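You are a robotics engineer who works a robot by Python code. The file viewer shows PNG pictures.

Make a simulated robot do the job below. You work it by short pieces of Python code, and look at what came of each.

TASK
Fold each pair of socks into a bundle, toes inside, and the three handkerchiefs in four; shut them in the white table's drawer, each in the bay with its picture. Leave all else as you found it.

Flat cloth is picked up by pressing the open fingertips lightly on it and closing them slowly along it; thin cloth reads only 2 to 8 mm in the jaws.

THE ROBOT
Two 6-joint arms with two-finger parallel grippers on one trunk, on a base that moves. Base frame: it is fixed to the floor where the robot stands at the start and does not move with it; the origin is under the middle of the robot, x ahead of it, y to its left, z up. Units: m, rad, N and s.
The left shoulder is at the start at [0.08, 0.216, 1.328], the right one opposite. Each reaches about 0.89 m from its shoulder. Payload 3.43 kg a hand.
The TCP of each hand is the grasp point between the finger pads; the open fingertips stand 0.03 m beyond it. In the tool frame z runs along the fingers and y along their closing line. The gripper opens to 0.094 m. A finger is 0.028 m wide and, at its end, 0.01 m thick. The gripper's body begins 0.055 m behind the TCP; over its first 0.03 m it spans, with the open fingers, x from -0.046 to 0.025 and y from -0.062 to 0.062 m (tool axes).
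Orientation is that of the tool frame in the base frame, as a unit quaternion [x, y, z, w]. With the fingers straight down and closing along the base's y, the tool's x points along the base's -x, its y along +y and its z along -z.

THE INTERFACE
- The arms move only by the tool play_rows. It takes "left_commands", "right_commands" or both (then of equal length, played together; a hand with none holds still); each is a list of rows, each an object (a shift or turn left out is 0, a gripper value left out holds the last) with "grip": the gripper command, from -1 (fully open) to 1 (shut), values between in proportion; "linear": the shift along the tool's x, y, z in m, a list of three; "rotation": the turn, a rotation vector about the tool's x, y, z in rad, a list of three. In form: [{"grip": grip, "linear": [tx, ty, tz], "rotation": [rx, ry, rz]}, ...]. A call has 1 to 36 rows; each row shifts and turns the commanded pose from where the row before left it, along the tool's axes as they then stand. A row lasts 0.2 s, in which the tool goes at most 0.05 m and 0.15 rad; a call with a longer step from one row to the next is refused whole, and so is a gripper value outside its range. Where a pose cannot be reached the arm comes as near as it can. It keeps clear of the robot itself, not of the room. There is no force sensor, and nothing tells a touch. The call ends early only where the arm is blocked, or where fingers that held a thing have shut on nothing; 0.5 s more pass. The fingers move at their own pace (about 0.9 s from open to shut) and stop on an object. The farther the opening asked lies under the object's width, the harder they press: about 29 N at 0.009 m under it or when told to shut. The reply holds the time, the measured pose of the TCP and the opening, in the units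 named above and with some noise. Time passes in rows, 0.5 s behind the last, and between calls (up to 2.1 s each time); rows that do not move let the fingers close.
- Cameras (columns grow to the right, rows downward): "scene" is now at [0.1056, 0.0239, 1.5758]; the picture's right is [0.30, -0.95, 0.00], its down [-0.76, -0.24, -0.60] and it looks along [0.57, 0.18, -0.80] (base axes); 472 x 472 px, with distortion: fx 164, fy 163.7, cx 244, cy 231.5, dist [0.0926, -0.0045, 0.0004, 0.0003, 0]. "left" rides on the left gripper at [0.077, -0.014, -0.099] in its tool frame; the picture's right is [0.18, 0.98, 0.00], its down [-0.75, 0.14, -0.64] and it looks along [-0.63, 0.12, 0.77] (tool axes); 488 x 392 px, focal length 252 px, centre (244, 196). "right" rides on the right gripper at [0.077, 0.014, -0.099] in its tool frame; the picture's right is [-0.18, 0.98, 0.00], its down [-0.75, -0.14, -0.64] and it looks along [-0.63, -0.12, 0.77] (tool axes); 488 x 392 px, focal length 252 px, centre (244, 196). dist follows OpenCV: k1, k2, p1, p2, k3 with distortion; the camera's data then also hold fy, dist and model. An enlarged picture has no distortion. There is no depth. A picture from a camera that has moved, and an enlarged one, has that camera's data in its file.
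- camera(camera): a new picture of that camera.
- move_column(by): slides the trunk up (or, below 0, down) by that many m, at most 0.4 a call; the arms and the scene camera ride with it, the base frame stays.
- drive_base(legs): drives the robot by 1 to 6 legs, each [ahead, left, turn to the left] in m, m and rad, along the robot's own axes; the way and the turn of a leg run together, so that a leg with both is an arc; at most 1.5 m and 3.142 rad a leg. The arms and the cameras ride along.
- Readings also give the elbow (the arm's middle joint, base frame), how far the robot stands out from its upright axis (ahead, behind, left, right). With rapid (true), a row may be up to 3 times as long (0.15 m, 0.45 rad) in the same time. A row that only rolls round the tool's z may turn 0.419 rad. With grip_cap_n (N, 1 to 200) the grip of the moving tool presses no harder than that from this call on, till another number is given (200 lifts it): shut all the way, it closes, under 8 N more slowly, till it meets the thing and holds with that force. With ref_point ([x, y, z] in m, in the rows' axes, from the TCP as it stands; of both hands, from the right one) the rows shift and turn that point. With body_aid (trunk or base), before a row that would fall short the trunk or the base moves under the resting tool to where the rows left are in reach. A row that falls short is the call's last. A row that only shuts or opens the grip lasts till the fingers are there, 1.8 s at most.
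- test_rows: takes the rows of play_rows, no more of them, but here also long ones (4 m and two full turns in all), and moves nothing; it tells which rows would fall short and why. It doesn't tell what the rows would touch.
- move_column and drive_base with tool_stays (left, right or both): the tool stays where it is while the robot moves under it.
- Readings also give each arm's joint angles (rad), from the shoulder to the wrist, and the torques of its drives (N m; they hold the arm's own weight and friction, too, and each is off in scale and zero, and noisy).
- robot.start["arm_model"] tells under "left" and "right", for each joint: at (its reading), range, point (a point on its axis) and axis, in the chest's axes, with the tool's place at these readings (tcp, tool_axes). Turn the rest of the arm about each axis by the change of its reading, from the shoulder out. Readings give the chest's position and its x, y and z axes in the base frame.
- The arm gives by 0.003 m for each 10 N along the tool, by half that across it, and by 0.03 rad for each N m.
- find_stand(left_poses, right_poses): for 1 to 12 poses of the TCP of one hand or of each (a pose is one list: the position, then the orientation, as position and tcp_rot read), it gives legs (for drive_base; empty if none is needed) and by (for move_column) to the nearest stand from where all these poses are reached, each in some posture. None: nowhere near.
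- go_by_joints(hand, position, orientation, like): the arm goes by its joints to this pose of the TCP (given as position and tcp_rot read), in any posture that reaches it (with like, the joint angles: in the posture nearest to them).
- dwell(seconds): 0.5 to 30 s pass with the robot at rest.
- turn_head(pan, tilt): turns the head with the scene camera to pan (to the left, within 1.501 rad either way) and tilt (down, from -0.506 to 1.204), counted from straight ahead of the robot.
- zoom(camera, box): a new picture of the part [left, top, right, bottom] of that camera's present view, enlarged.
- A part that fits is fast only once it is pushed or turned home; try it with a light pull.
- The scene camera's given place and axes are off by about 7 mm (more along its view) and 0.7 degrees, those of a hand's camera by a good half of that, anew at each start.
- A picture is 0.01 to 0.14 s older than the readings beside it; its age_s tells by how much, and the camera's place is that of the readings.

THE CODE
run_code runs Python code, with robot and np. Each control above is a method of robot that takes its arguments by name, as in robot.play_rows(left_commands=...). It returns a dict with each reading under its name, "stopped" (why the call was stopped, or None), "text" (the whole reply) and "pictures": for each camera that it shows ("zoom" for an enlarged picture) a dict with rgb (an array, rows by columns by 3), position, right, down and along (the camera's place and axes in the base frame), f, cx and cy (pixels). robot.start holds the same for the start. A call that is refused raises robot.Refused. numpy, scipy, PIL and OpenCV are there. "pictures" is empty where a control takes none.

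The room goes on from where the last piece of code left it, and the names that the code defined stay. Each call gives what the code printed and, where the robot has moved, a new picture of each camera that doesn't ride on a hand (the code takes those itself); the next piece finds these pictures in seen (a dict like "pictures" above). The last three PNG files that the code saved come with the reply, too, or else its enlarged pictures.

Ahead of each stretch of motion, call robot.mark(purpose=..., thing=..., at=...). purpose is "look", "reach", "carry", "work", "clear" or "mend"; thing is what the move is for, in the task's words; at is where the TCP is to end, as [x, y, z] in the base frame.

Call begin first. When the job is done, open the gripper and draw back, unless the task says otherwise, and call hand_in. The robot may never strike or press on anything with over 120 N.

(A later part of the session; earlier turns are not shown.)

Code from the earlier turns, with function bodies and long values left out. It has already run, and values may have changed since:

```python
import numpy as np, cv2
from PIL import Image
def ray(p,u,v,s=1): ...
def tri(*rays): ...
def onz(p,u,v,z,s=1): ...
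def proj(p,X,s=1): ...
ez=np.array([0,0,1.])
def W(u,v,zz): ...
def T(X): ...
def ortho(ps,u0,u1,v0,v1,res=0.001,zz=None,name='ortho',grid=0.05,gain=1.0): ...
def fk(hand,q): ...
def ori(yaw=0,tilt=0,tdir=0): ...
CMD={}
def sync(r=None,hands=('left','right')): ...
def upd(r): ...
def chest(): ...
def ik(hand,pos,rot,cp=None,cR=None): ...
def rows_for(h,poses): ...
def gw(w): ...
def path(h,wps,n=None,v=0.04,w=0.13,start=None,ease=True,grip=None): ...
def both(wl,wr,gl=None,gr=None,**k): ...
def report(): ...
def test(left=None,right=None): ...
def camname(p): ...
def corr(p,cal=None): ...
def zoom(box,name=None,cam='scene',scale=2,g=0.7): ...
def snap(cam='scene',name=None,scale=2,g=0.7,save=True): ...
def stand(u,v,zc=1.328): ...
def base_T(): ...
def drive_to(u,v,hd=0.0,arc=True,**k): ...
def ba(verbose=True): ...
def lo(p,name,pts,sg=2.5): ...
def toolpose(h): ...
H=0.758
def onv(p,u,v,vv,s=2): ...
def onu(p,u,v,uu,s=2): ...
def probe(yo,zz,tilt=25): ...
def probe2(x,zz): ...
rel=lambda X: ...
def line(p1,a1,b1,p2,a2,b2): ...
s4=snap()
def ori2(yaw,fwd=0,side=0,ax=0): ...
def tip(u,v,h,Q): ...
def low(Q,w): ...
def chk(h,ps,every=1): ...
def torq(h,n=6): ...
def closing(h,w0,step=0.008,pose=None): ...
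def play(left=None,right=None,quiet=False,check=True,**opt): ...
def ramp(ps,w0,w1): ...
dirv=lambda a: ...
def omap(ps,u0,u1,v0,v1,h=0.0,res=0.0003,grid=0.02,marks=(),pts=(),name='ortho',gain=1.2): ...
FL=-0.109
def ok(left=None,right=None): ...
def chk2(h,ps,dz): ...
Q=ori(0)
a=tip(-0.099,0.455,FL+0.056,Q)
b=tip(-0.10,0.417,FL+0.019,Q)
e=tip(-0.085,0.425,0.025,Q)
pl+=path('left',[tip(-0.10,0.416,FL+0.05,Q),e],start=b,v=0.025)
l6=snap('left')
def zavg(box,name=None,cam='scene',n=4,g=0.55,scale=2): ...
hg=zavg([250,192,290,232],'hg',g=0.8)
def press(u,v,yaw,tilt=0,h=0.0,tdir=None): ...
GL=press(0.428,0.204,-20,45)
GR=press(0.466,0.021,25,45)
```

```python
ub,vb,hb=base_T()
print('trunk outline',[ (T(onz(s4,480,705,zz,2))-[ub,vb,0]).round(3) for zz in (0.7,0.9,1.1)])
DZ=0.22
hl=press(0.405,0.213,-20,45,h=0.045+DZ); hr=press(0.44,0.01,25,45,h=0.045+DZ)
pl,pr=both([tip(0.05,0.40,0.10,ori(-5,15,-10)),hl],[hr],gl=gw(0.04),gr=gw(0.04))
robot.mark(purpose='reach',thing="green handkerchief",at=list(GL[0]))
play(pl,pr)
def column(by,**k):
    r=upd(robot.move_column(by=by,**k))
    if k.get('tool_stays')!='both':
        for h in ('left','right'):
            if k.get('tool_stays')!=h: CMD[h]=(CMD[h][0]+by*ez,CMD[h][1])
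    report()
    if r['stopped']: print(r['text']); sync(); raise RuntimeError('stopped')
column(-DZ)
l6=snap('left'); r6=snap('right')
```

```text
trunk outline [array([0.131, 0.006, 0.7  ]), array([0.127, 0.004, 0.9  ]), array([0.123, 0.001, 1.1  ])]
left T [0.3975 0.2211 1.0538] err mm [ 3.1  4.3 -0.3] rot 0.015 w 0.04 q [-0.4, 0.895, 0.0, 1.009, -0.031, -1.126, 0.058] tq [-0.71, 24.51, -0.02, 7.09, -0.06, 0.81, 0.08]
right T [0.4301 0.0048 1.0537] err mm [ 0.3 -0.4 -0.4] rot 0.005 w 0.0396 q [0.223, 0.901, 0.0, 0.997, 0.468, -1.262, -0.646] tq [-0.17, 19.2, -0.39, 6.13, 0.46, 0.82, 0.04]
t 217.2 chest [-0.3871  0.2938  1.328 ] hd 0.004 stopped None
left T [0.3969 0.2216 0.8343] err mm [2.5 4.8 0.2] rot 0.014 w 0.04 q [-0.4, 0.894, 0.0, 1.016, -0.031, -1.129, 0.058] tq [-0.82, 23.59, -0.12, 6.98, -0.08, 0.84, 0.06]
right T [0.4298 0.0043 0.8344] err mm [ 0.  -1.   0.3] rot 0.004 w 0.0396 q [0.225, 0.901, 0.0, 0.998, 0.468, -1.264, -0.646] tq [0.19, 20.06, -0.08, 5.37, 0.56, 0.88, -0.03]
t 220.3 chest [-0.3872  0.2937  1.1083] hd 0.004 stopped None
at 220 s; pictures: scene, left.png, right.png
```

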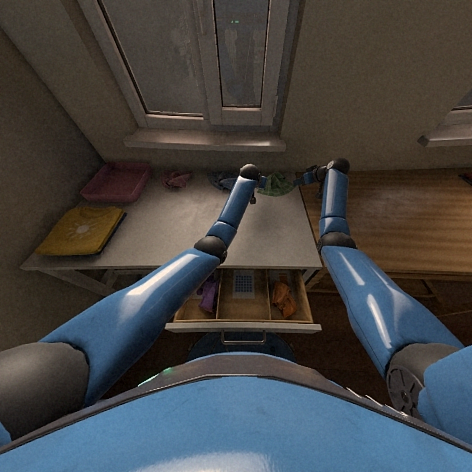

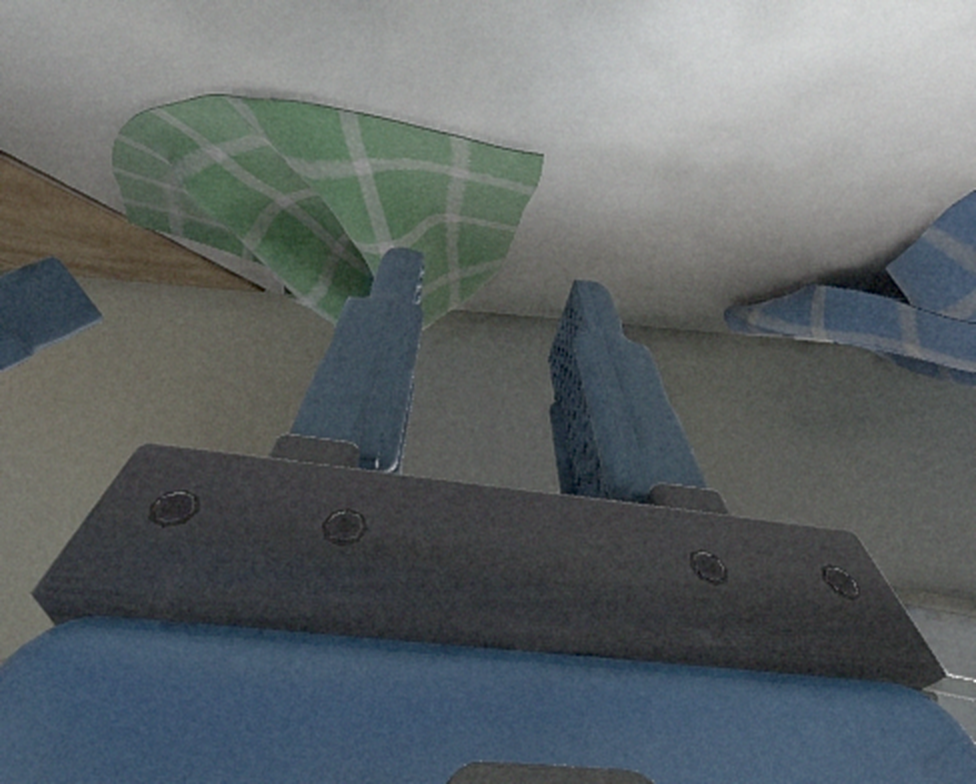

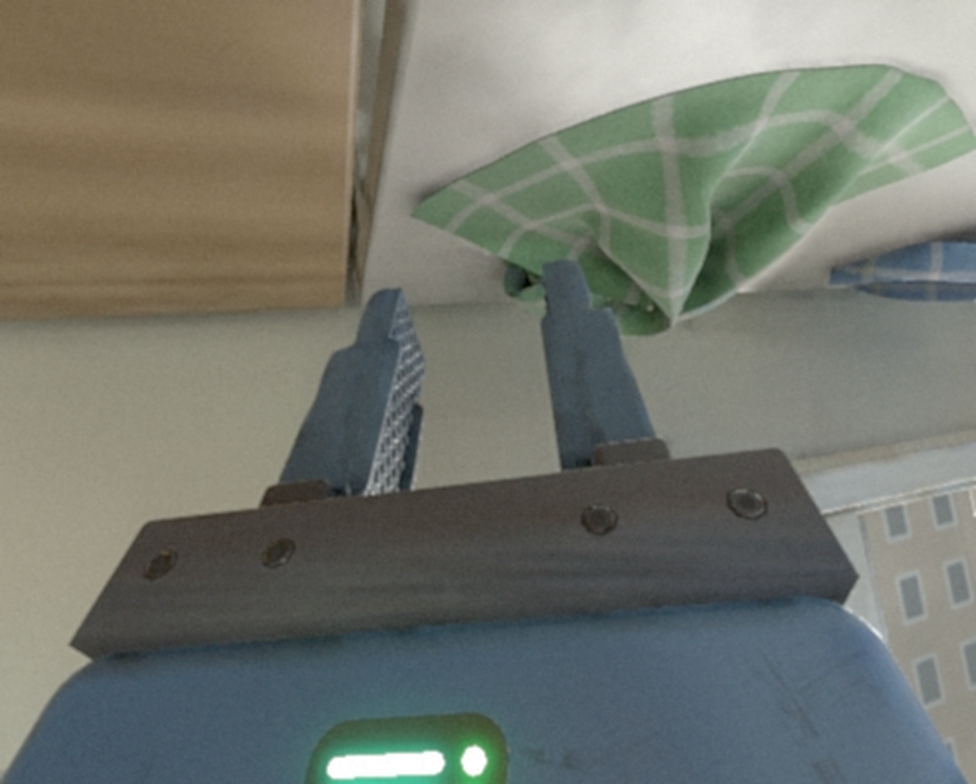

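```python
sync()
for n,a,b in [('G1',ray(l6,544,155,2),ray(hg,105,642,2)),('G2',ray(r6,412,214,2),ray(hg,880,489,2)),('stripe1',ray(r6,470,196,2),ray(hg,772,512,2)),('s2',ray(r6,541,141,2),ray(hg,772,610,2)),('s3',ray(l6,458,174,2),ray(hg,212,614,2))]:
    X,e=tri(a,b); print(n,T(X)-[0,0,H],round(e[0],4))
GL=press(0.429,0.2035,-20,45); GR=press(0.470,0.018,25,45)
m=omap([r6],0.38,0.54,-0.03,0.15,h=0.003,res=0.00025,marks=[(GR,0.04)],pts=[(0.470,0.018)],name='o1')
m=omap([l6],0.36,0.52,0.10,0.28,h=0.001,res=0.00025,marks=[(GL,0.04)],pts=[(0.429,0.2035)],name='o2')
```

```text
G1 [0.4218 0.2218 0.0035] 0.0006
G2 [0.4762 0.0022 0.0093] 0.0002
stripe1 [ 0.4811  0.0281 -0.003 ] 0.0025
s2 [0.4365 0.0365 0.004 ] 0.001
s3 [0.4317 0.192  0.0043] 0.0005
at 220 s; pictures: o1.png, o2.png
```

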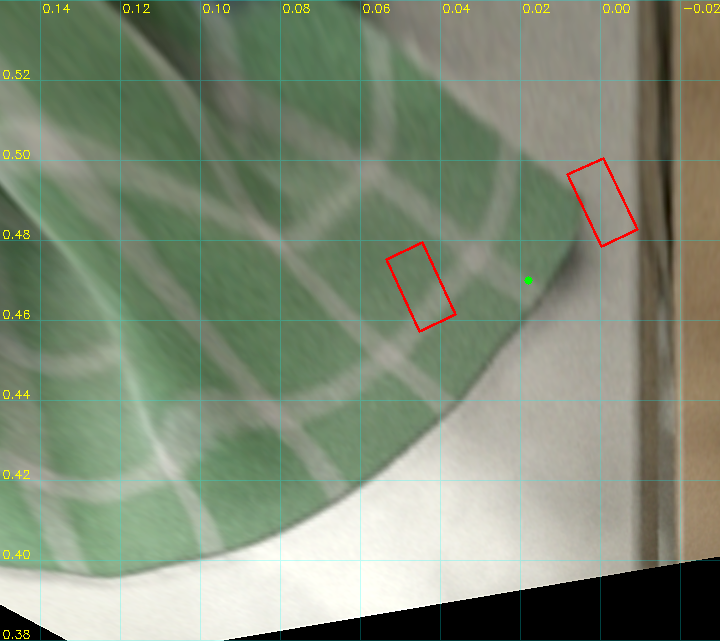

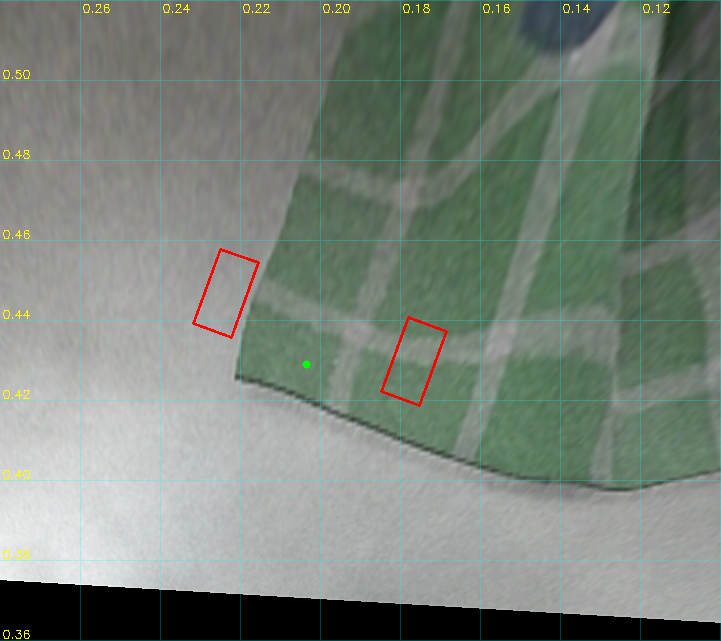

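```python
GL=press(0.429,0.2035,-20,45,h=0.0005); GR=press(0.4705,0.0175,25,45,h=0.0005)
a,b=(GL[0]+0.015*ez,GL[1]),(GR[0]+0.015*ez,GR[1])
pl,pr=both([a],[b],v=0.025)
pl+=path('left',[GL],start=a,n=3); pr+=path('right',[GR],start=b,n=3)
play(pl,pr)
l6=snap('left'); r6=snap('right')
```

```text
left T [0.4183 0.2066 0.792 ] err mm [-0.  -0.8  2.4] rot 0.010 w 0.04 q [-0.408, 0.983, 0.0, 0.695, -0.049, -0.883, 0.068] tq [-1.04, 21.88, -0.11, 5.61, -0.08, 0.31, 0.05]
right T [0.4603 0.013  0.7919] err mm [0.1 0.2 2.3] rot 0.006 w 0.0396 q [0.201, 1.023, 0.0, 0.614, 0.515, -1.019, -0.761] tq [-0.11, 18.84, 0.07, 4.54, 0.26, 0.37, -0.01]
t 221.8 chest [-0.3882  0.294   1.1084] hd 0.004 stopped None
at 222 s; pictures: scene, left.png, right.png
```

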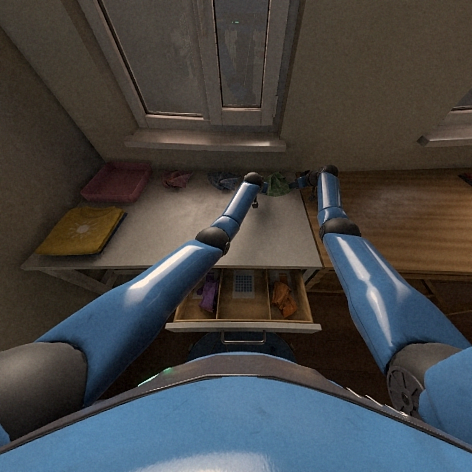

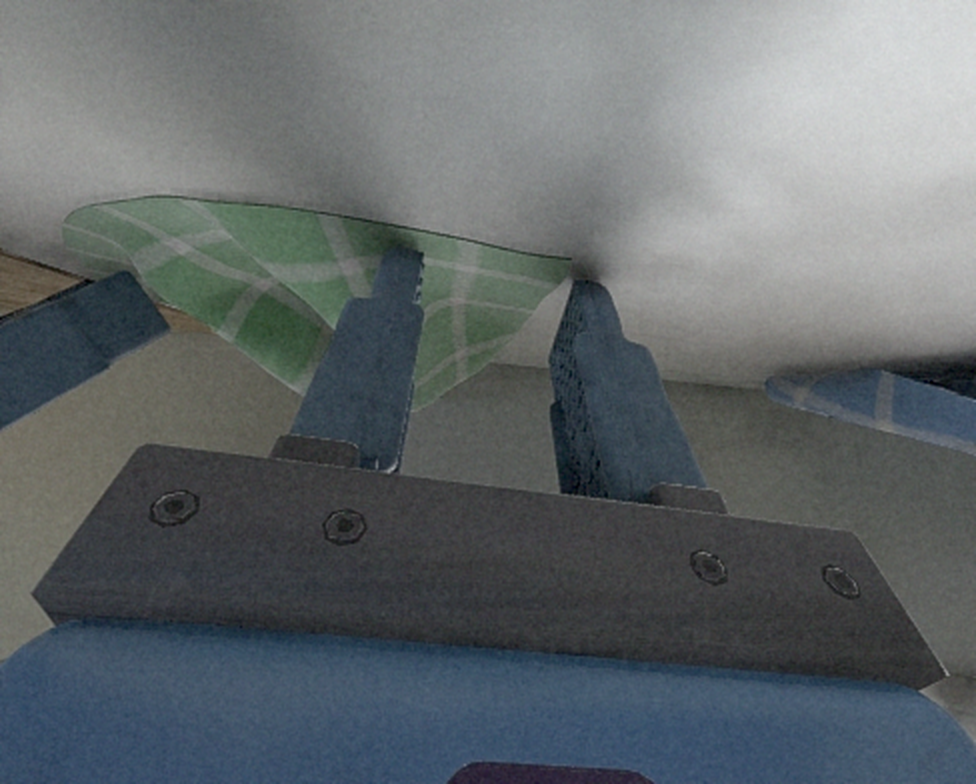

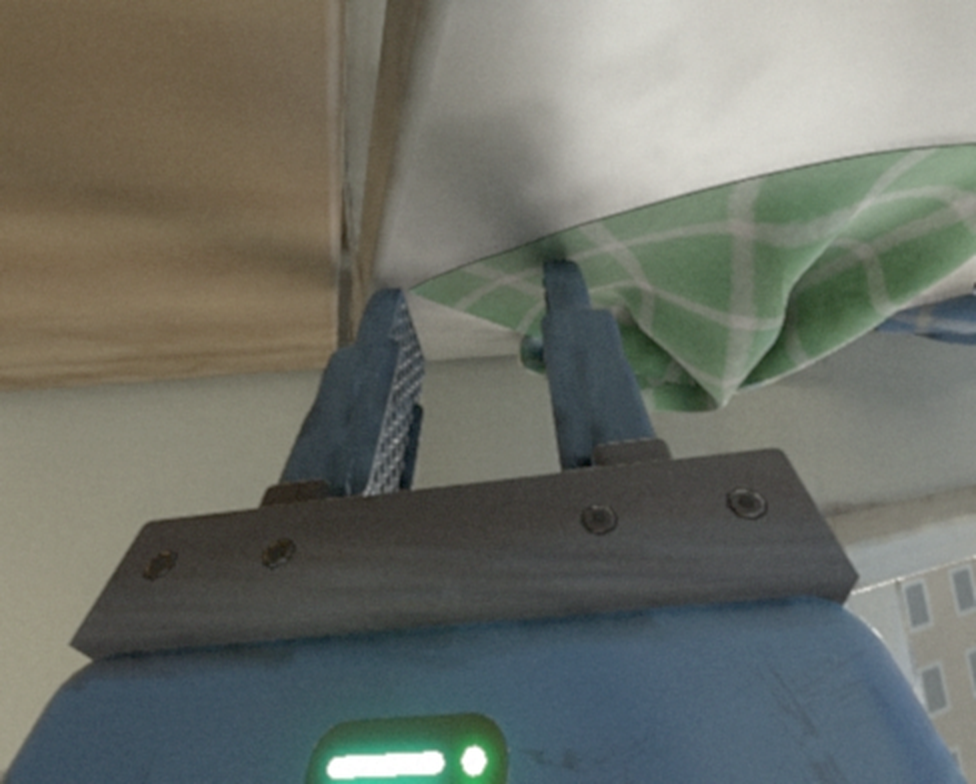

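```python
play([[GL[0],GL[1],gw(0.02)],[GL[0],GL[1],1.0]],[[GR[0],GR[1],gw(0.02)],[GR[0],GR[1],1.0]])
l6=zoom([130,50,370,243],'left',cam='left'); r6=zoom([130,50,370,243],'right',cam='right')
```

```text
left T [0.4182 0.2062 0.7921] err mm [-0.2 -1.2  2.5] rot 0.011 w 0.0024 q [-0.408, 0.983, 0.0, 0.696, -0.042, -0.887, 0.065] tq [0.15, 21.28, -0.04, 5.36, -0.33, 0.02, 0.03]
right T [0.4607 0.0134 0.792 ] err mm [0.5 0.6 2.4] rot 0.011 w 0.0 q [0.201, 1.019, 0.0, 0.62, 0.52, -1.018, -0.768] tq [0.32, 18.05, -0.45, 4.33, -0.04, 0.36, 0.02]
t 232.0 chest [-0.388   0.2938  1.1083] hd 0.004 stopped None
at 232 s; pictures: scene, left.png, right.png
```

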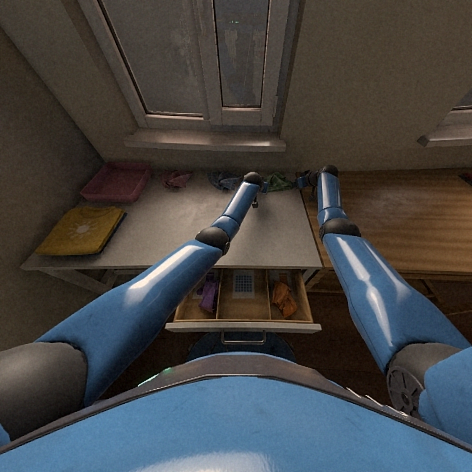

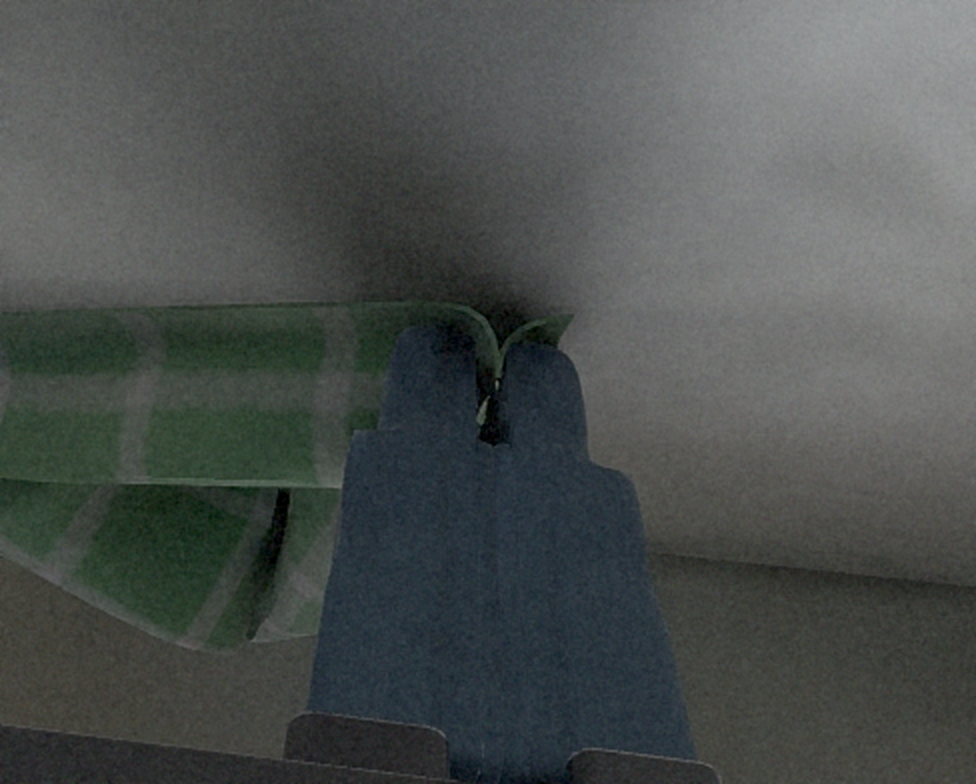

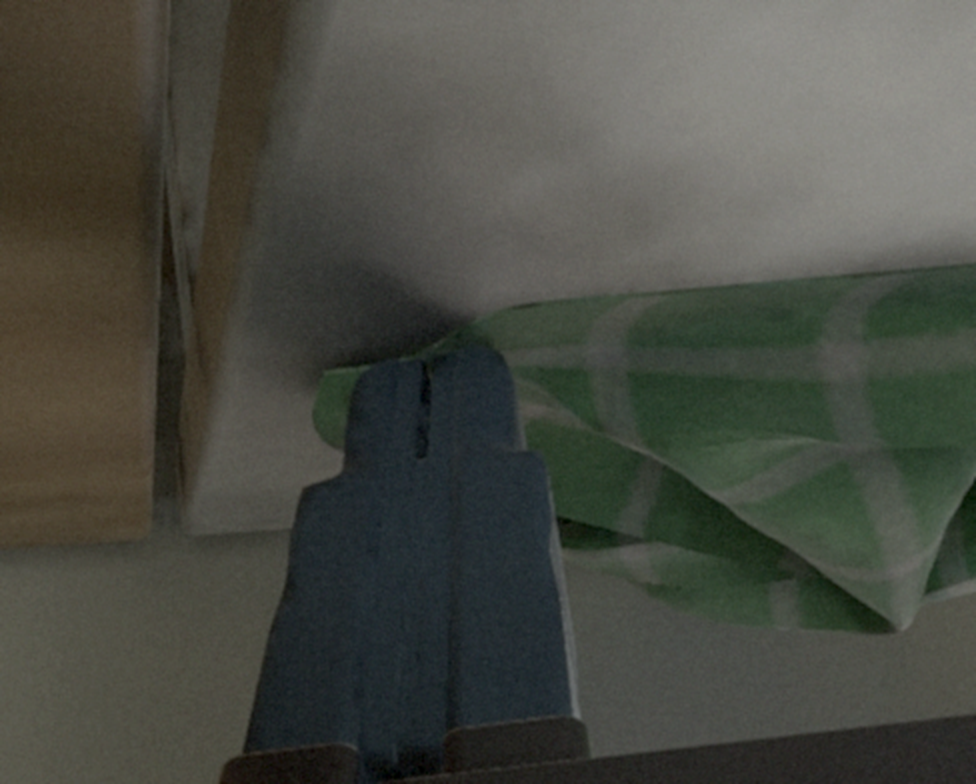

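```python
hr=press(0.445,0.012,25,45,h=0.04)
pr=path('right',[(GR[0]+0.012*ez,GR[1]),hr],v=0.02); pr[1][2]=gw(0.045)
robot.mark(purpose='mend',thing="green handkerchief",at=list(GR[0]))
play(right=pr)
r6=snap('right'); zx=zavg([250,160,320,230],'zx',n=2)
m=omap([r6],0.38,0.56,-0.03,0.2,h=0.003,res=0.00025,name='o1')
```

```text
left T [0.4188 0.2063 0.7921] err mm [ 0.4 -1.   2.5] rot 0.011 w 0.0022 q [-0.408, 0.983, 0.0, 0.696, -0.042, -0.887, 0.065] tq [-0.28, 20.79, -0.1, 5.51, -0.22, 0.08, 0.05]
right T [0.4346 0.0073 0.8288] err mm [-0.2  0.1 -0.3] rot 0.004 w 0.0448 q [0.218, 0.911, 0.0, 0.956, 0.473, -1.232, -0.658] tq [-0.39, 19.35, -0.11, 6.2, 0.43, 0.73, 0.09]
t 233.4 chest [-0.3874  0.2936  1.1083] hd 0.004 stopped None
at 233 s; pictures: scene, right.png, zx.png, o1.png
```

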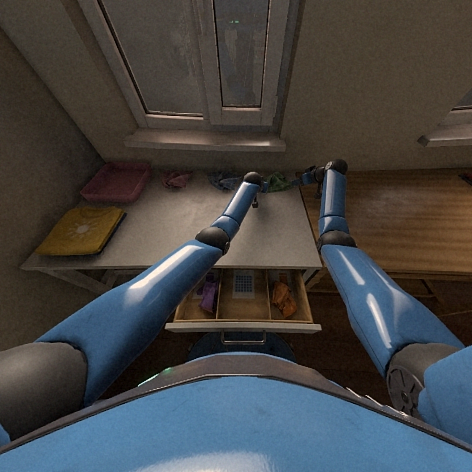

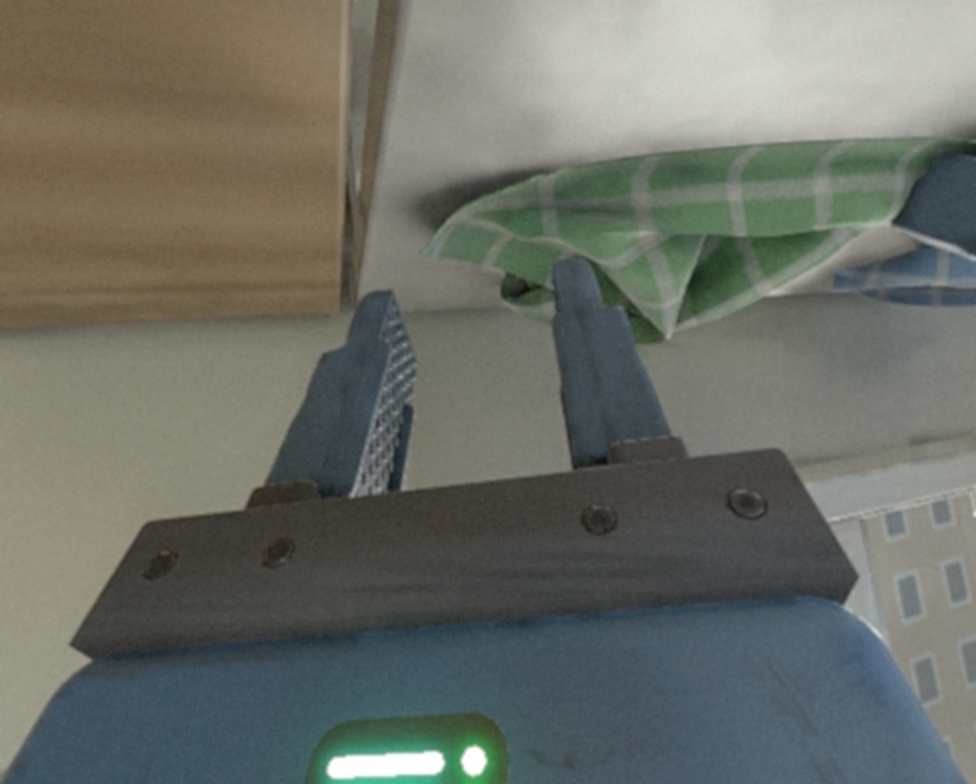

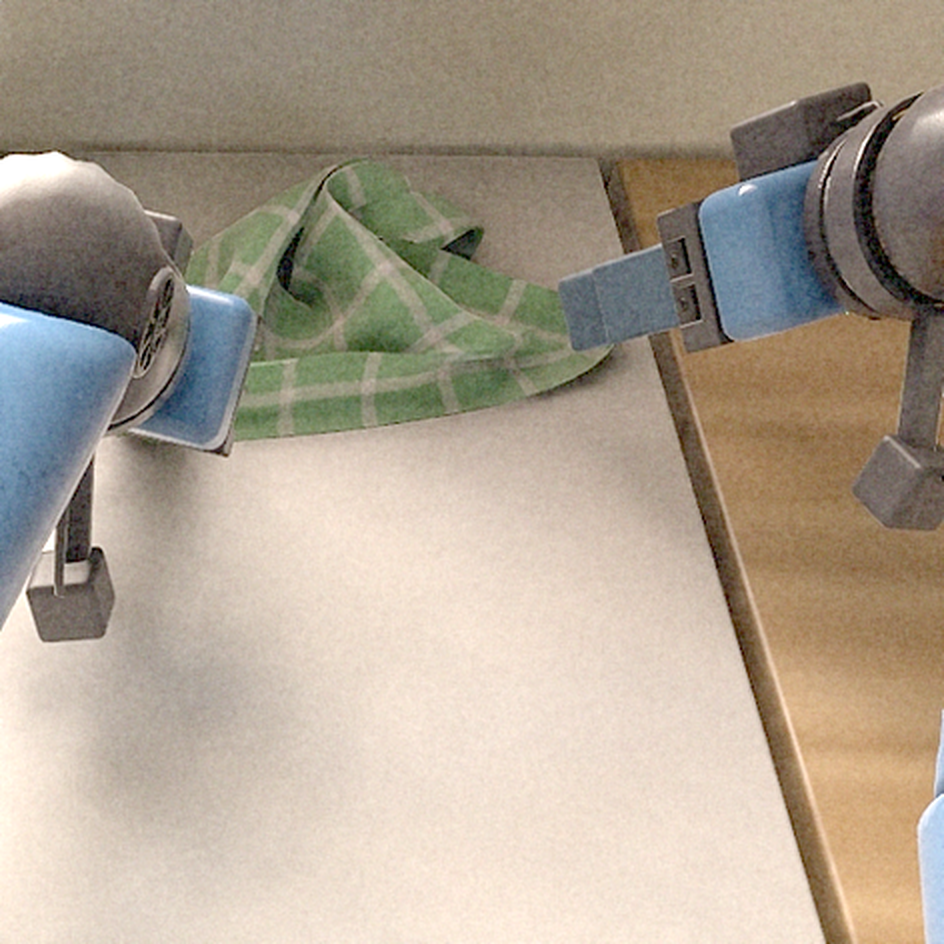

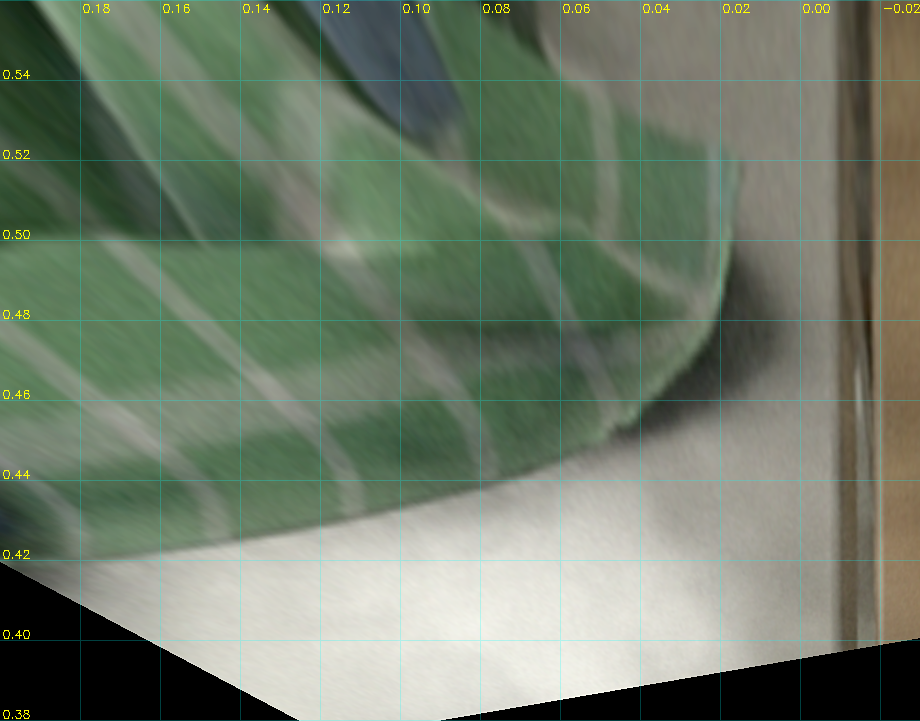

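```python
l6=snap('left'); zy=zoom([0,80,160,208],'zy',cam='left')
```

```text
at 233 s; pictures: left.png, zy.png
```

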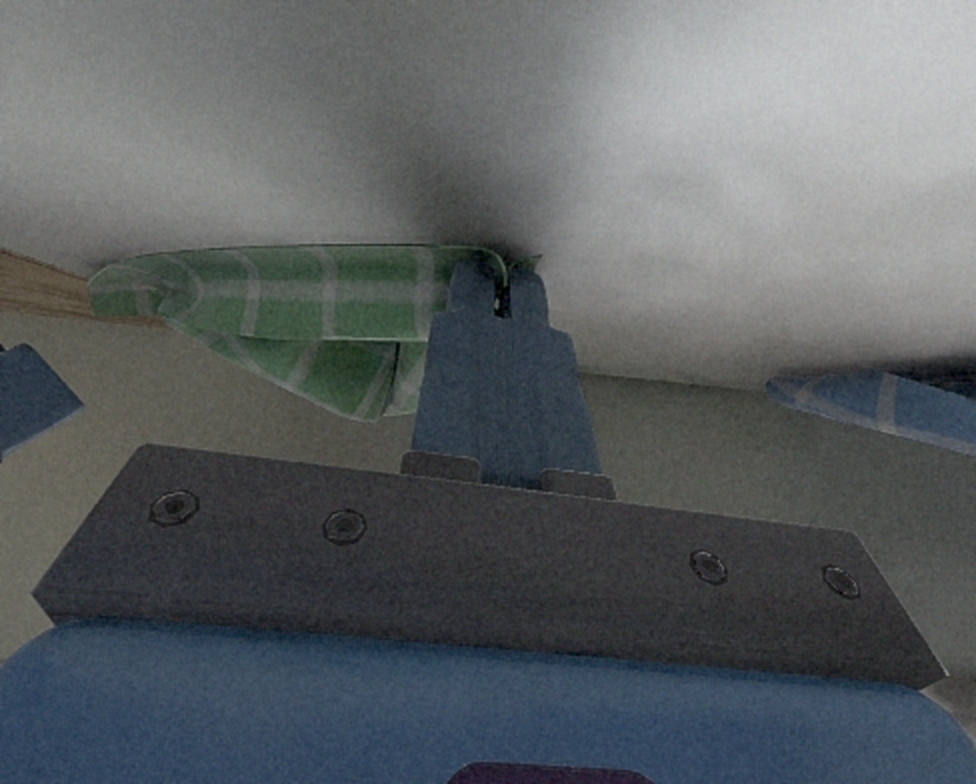

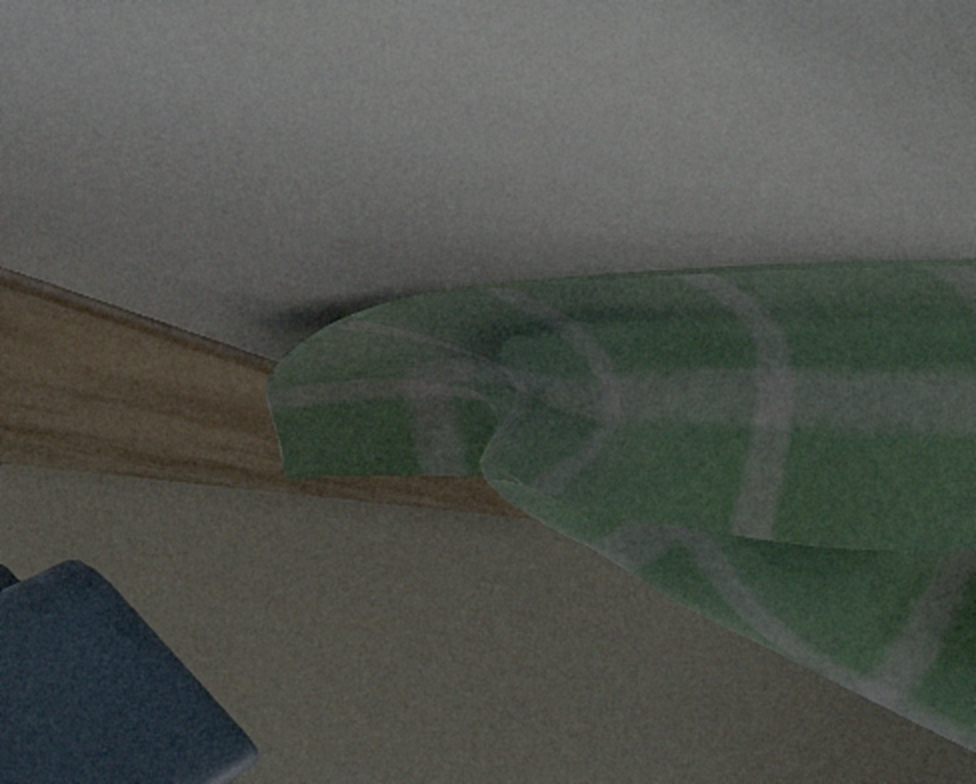

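```python
for n,a,b in [('G2',ray(r6,422,254,2),ray(zy,286,477,2)),('edge stripe',ray(r6,543,176,2),ray(zy,505,290,2)),('side stripe',ray(r6,487,265,2),ray(zy,440,474,2))]:
    X,e=tri(a,b); print(n,T(X)-[0,0,H],round(e[0],4))
```

```text
G2 [0.4789 0.0065 0.0194] 0.0003
edge stripe [ 0.4677  0.0518 -0.0062] 0.0014
side stripe [0.4826 0.0312 0.0191] 0.0034
at 233 s; pictures: none, as the robot has not moved
```

```python
def pinch(h,pose,w0,shift=0.0,n=5):
    """close from w0 while the hand shifts along its own y by shift"""
    p,Q=pose; y=Q.apply([0,1,0]); out=[]
    for i in range(n):
        f=(i+1)/n; out.append([p+y*shift*f,Q,gw(w0+(0.014-w0)*f)])
    out.append([p+y*shift,Q,1.0]); return out
GR=press(0.4755,0.0195,22,45,h=0.0005)
b=(GR[0]+0.022*ez,GR[1])
pr=path('right',[b],v=0.02)+path('right',[GR],start=b,n=3)
lp=press(0.432,0.194,-15,45,h=0.006)
pl=path('left',[lp],n=3)
play(pl,pr)
r6=snap('right','right0')
play(right=pinch('right',GR,0.045,0.008))
r6=zoom([130,50,370,243],'right',cam='right')
```

```text
left T [0.4209 0.1963 0.7956] err mm [-0.2 -0.6  0.5] rot 0.004 w 0.0022 q [-0.443, 1.04, 0.0, 0.595, -0.166, -0.86, 0.23] tq [-0.7, 25.04, -0.12, 7.25, -0.18, 0.78, 0.03]
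right T [0.4657 0.0157 0.7921] err mm [0.7 0.4 2.5] rot 0.005 w 0.0448 q [0.185, 1.021, 0.0, 0.62, 0.468, -0.988, -0.693] tq [0.11, 17.57, -0.15, 4.16, 0.09, 0.21, -0.11]
t 234.9 chest [-0.3877  0.294   1.1084] hd 0.004 stopped None
left T [0.421  0.1965 0.795 ] err mm [-0.1 -0.4 -0.1] rot 0.002 w 0.0022 q [-0.442, 1.038, 0.0, 0.597, -0.164, -0.862, 0.23] tq [-0.78, 25.73, -0.1, 7.36, -0.19, 0.74, 0.07]
right T [0.4628 0.0228 0.7919] err mm [0.8 0.1 2.3] rot 0.009 w 0.0018 q [0.178, 0.993, 0.0, 0.674, 0.464, -1.009, -0.677] tq [-0.43, 17.14, -0.4, 4.31, 0.04, 0.08, 0.02]
t 237.0 chest [-0.3874  0.2938  1.1083] hd 0.004 stopped None
at 237 s; pictures: scene, right0.png, right.png
```

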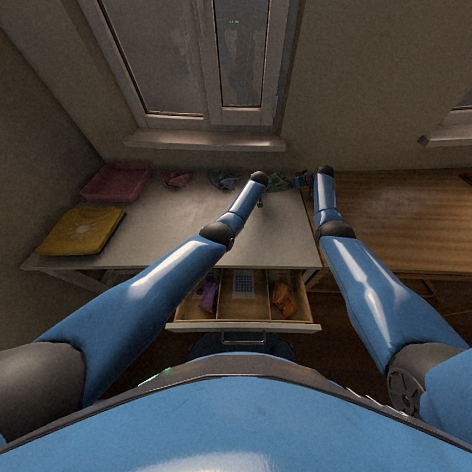

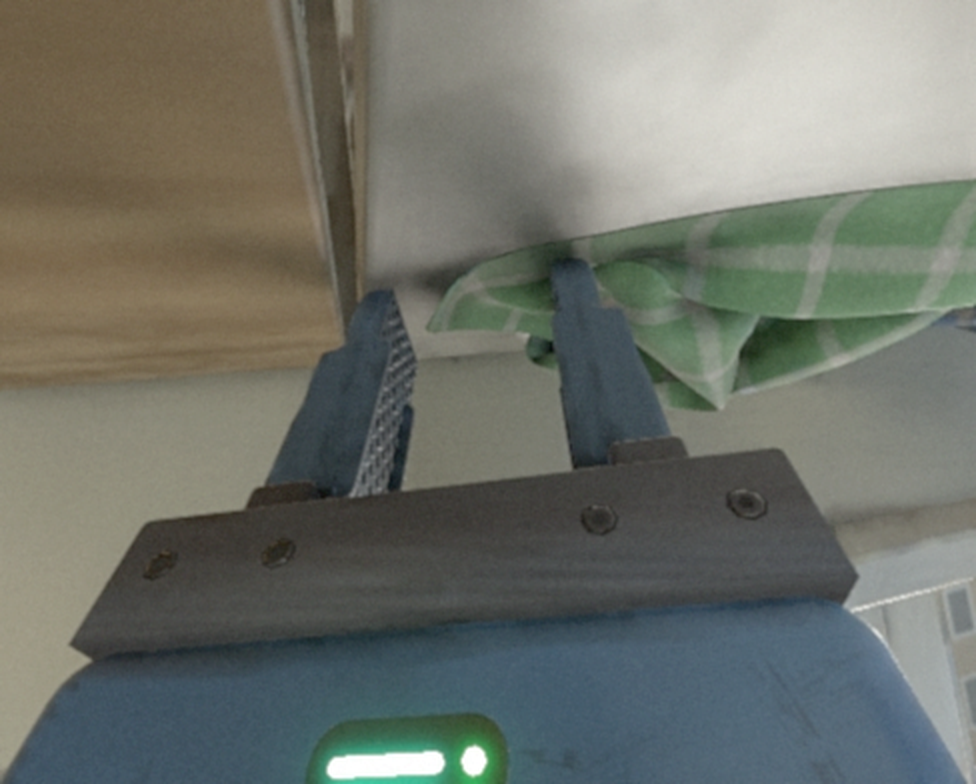

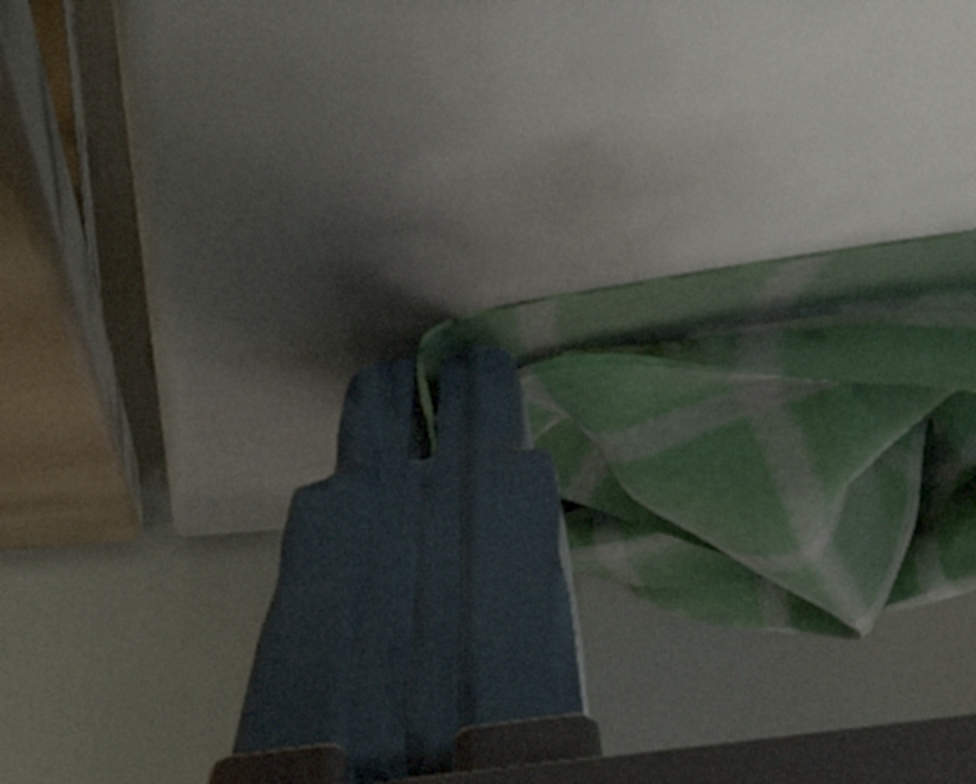

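```python
VC=0.29
def pair(u,h,half,tilt=45,yl=-8,yr=5,vc=None):
    vc=VC if vc is None else vc
    return press(u,vc+half,yl,tilt,h=h),press(u,vc-half,yr,tilt,h=h)
def play2(prs,**k):
    pl,pr=both([p[0] for p in prs],[p[1] for p in prs],**k); return play(pl,pr)
robot.mark(purpose='carry',thing="green handkerchief",at=list(pair(0.2,0.285,0.086)[0][0]))
column(DZ)
mid=(press(0.36,0.26,-12,45,h=0.275),press(0.38,0.089,14,45,h=0.275))
play2([mid,pair(0.20,0.285,0.087)],v=0.03)
zx=zoom([185,160,305,280],'zx'); l6=snap('left'); r6=snap('right')
```

```text
left T [0.422  0.1965 1.0136] err mm [ 1.  -0.5 -1.5] rot 0.003 w 0.0022 q [-0.442, 1.038, 0.0, 0.595, -0.164, -0.862, 0.23] tq [-0.82, 26.09, -0.11, 7.67, -0.17, 0.67, 0.03]
right T [0.4628 0.0225 1.0067] err mm [ 0.8 -0.2 -2.9] rot 0.005 w 0.0018 q [0.178, 0.995, 0.0, 0.663, 0.464, -1.007, -0.679] tq [-0.16, 21.13, -0.11, 6.58, 0.39, 0.7, 0.08]
t 240.5 chest [-0.3862  0.2935  1.3277] hd 0.004 stopped None
left T [0.1893 0.379  1.0725] err mm [ 0.5  0.4 -1.6] rot 0.012 w 0.0022 q [-0.304, 0.298, 0.0, 2.168, -0.106, -1.681, 0.096] tq [-1.24, 13.69, -0.13, 5.36, -0.24, 0.68, 0.1]
right T [0.1886 0.2023 1.0728] err mm [-0.1  0.3 -1.3] rot 0.005 w 0.0018 q [-0.304, 0.295, 0.0, 2.176, -0.157, -1.693, 0.133] tq [-0.01, 11.19, 0.03, 4.26, -0.13, 0.92, 0.01]
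t 243.6 chest [-0.3868  0.2937  1.3278] hd 0.004 stopped None
at 245 s; pictures: scene, zx.png, left.png, right.png
```

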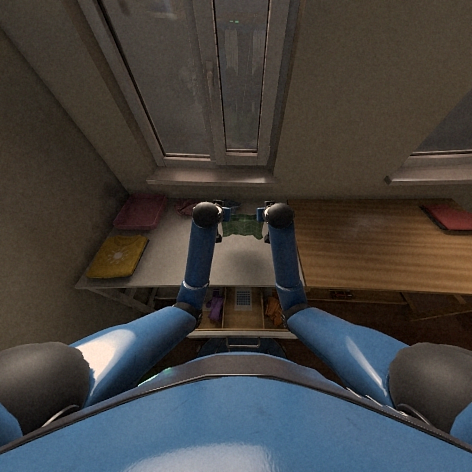

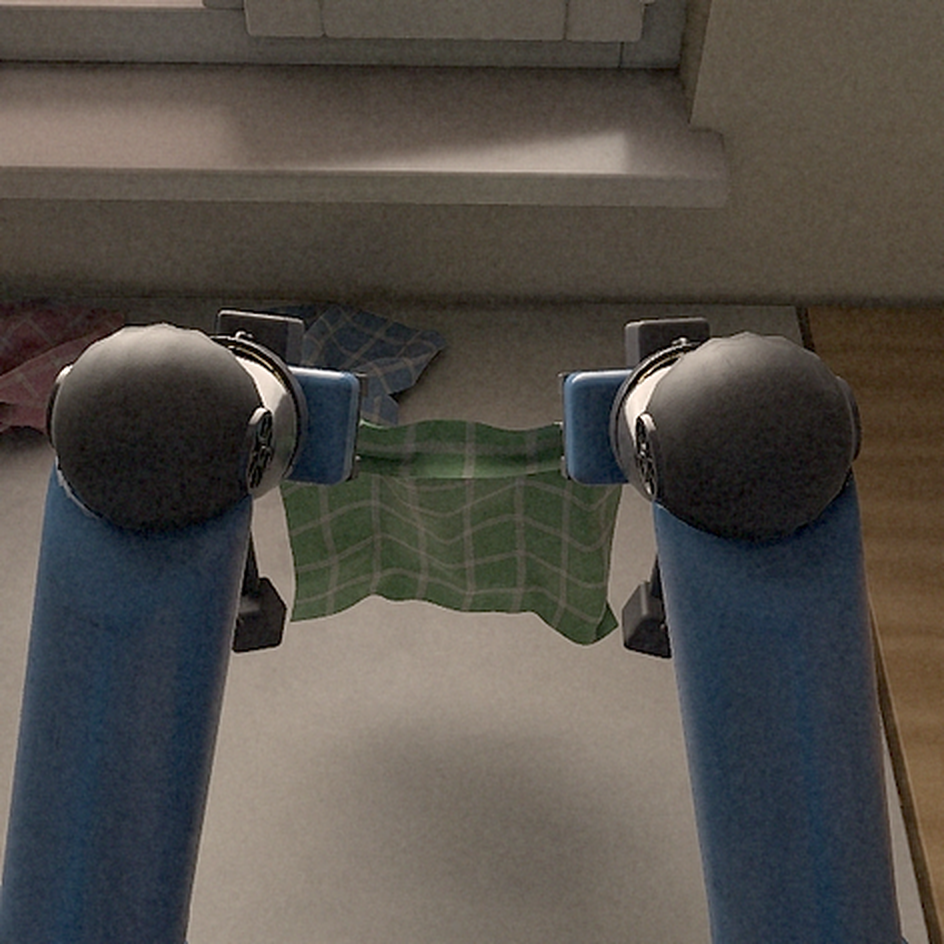

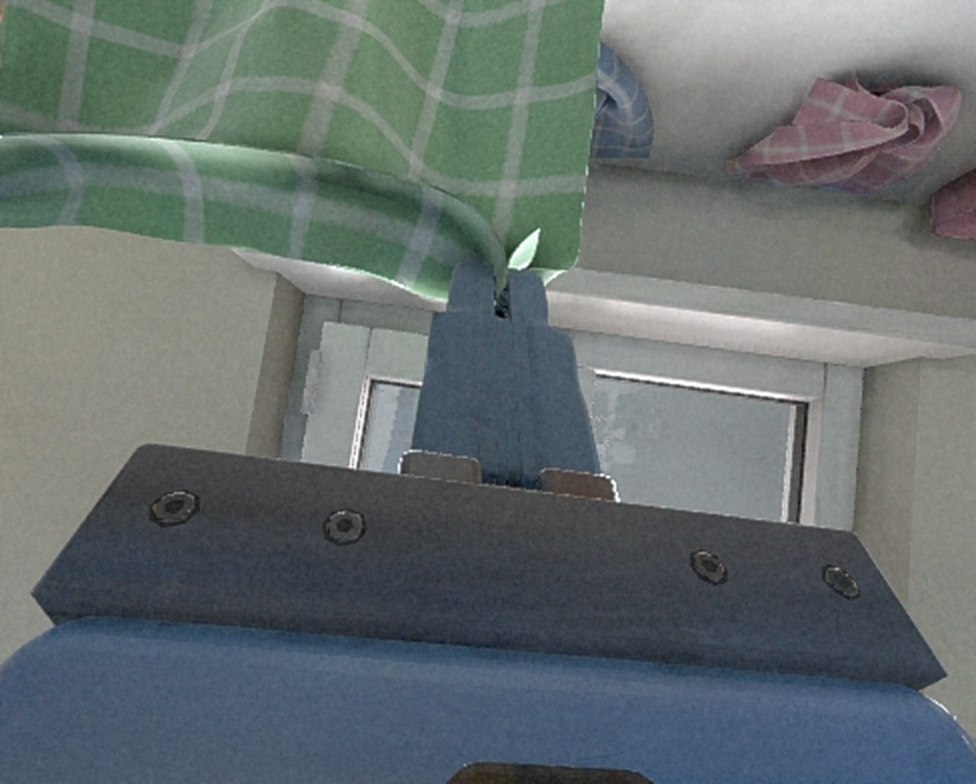

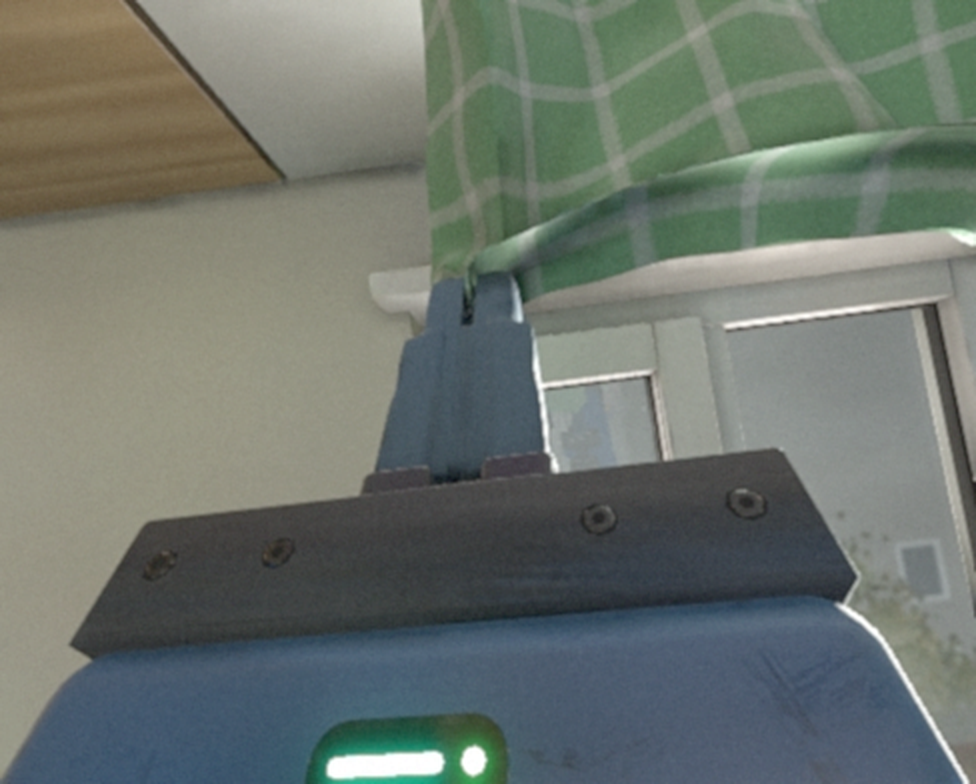

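```python
for hh in (0.04,0.06,0.08): print(hh,[ (T(onz(zx,*q,H+hh,2))[:2]).round(3) for q in [(293,620),(390,597),(470,611),(585,644),(617,628)]])
for a,b in [((520,187),(325,485)),]: pass
X,e=tri(ray(l6,428,175,2),ray(r6,885,115,2)); print(T(X)-[0,0,H],e)
prs=[pair(0.10,0.25,0.09,50),pair(0.105,0.215,0.09,50),pair(0.15,0.17,0.09,48),pair(0.21,0.12,0.09,45),pair(0.26,0.085,0.09,42)]
chk2('left',[p[0] for p in prs],0)
print(ok(*both([p[0] for p in prs],[p[1] for p in prs],v=0.025)))
```

```text
0.04 [array([0.242, 0.409]), array([0.262, 0.341]), array([0.251, 0.283]), array([0.224, 0.203]), array([0.238, 0.179])]
0.06 [array([0.228, 0.406]), array([0.249, 0.34 ]), array([0.237, 0.284]), array([0.211, 0.205]), array([0.225, 0.182])]
0.08 [array([0.215, 0.403]), array([0.235, 0.338]), array([0.224, 0.284]), array([0.198, 0.207]), array([0.211, 0.185])]
[0.2296 0.3485 0.2415] [0.00320711924699469, 0.0032071192469946565]
0 [0.086 0.382 1.038] [-0.42 -0.06  2.44 -0.21 -1.53  0.19] 0.305 el [-0.29  0.5   0.96]
1 [0.091 0.382 1.003] [-0.41 -0.11  2.37 -0.21 -1.4   0.21] 0.328 el [-0.31  0.51  0.96]
2 [0.137 0.382 0.958] [-0.35 -0.04  2.15 -0.16 -1.29  0.19] 0.39 el [-0.29  0.5   0.96]
3 [0.199 0.382 0.909] [-0.29  0.09  1.86 -0.11 -1.17  0.15] 0.467 el [-0.24  0.49  0.97]
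4 [0.25  0.381 0.875] [-0.26  0.23  1.59 -0.09 -1.09  0.12] 0.53 el [-0.19  0.48  0.98]
(True, 'every row is in reach')
at 247 s; pictures: scene
```

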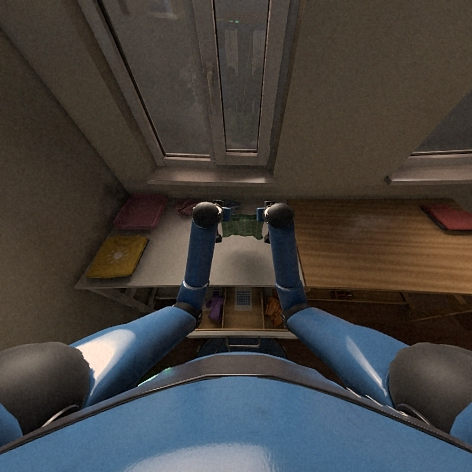

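```python
prs=[pair(0.085,0.27,0.09,48),pair(0.08,0.24,0.09,48),pair(0.105,0.21,0.09,45),pair(0.165,0.16,0.09,40),pair(0.225,0.115,0.09,36),pair(0.275,0.085,0.09,32)]
robot.mark(purpose='work',thing="green handkerchief",at=list(prs[-1][0][0]))
play2(prs,v=0.028)
zx=zoom([195,195,295,295],'zx'); l6=snap('left'); r6=snap('right')
m=omap([zx],0.04,0.36,0.10,0.48,h=0.002,res=0.0004)
```

```text
left T [0.2719 0.3813 0.8752] err mm [ 0.9  0.8 -0.7] rot 0.007 w 0.0022 q [-0.239, 0.377, 0.0, 1.445, -0.054, -1.26, 0.096] tq [-0.91, 15.94, -0.08, 7.39, -0.18, 0.62, 0.07]
right T [0.2711 0.1995 0.875 ] err mm [ 0.1 -0.1 -0.9] rot 0.005 w 0.0018 q [-0.229, 0.37, 0.0, 1.459, -0.077, -1.276, 0.147] tq [-0.48, 13.58, -0.04, 6.31, -0.23, 0.66, 0.09]
t 250.5 chest [-0.3875  0.2936  1.3278] hd 0.004 stopped None
at 251 s; pictures: scene, left.png, right.png, ortho.png
```

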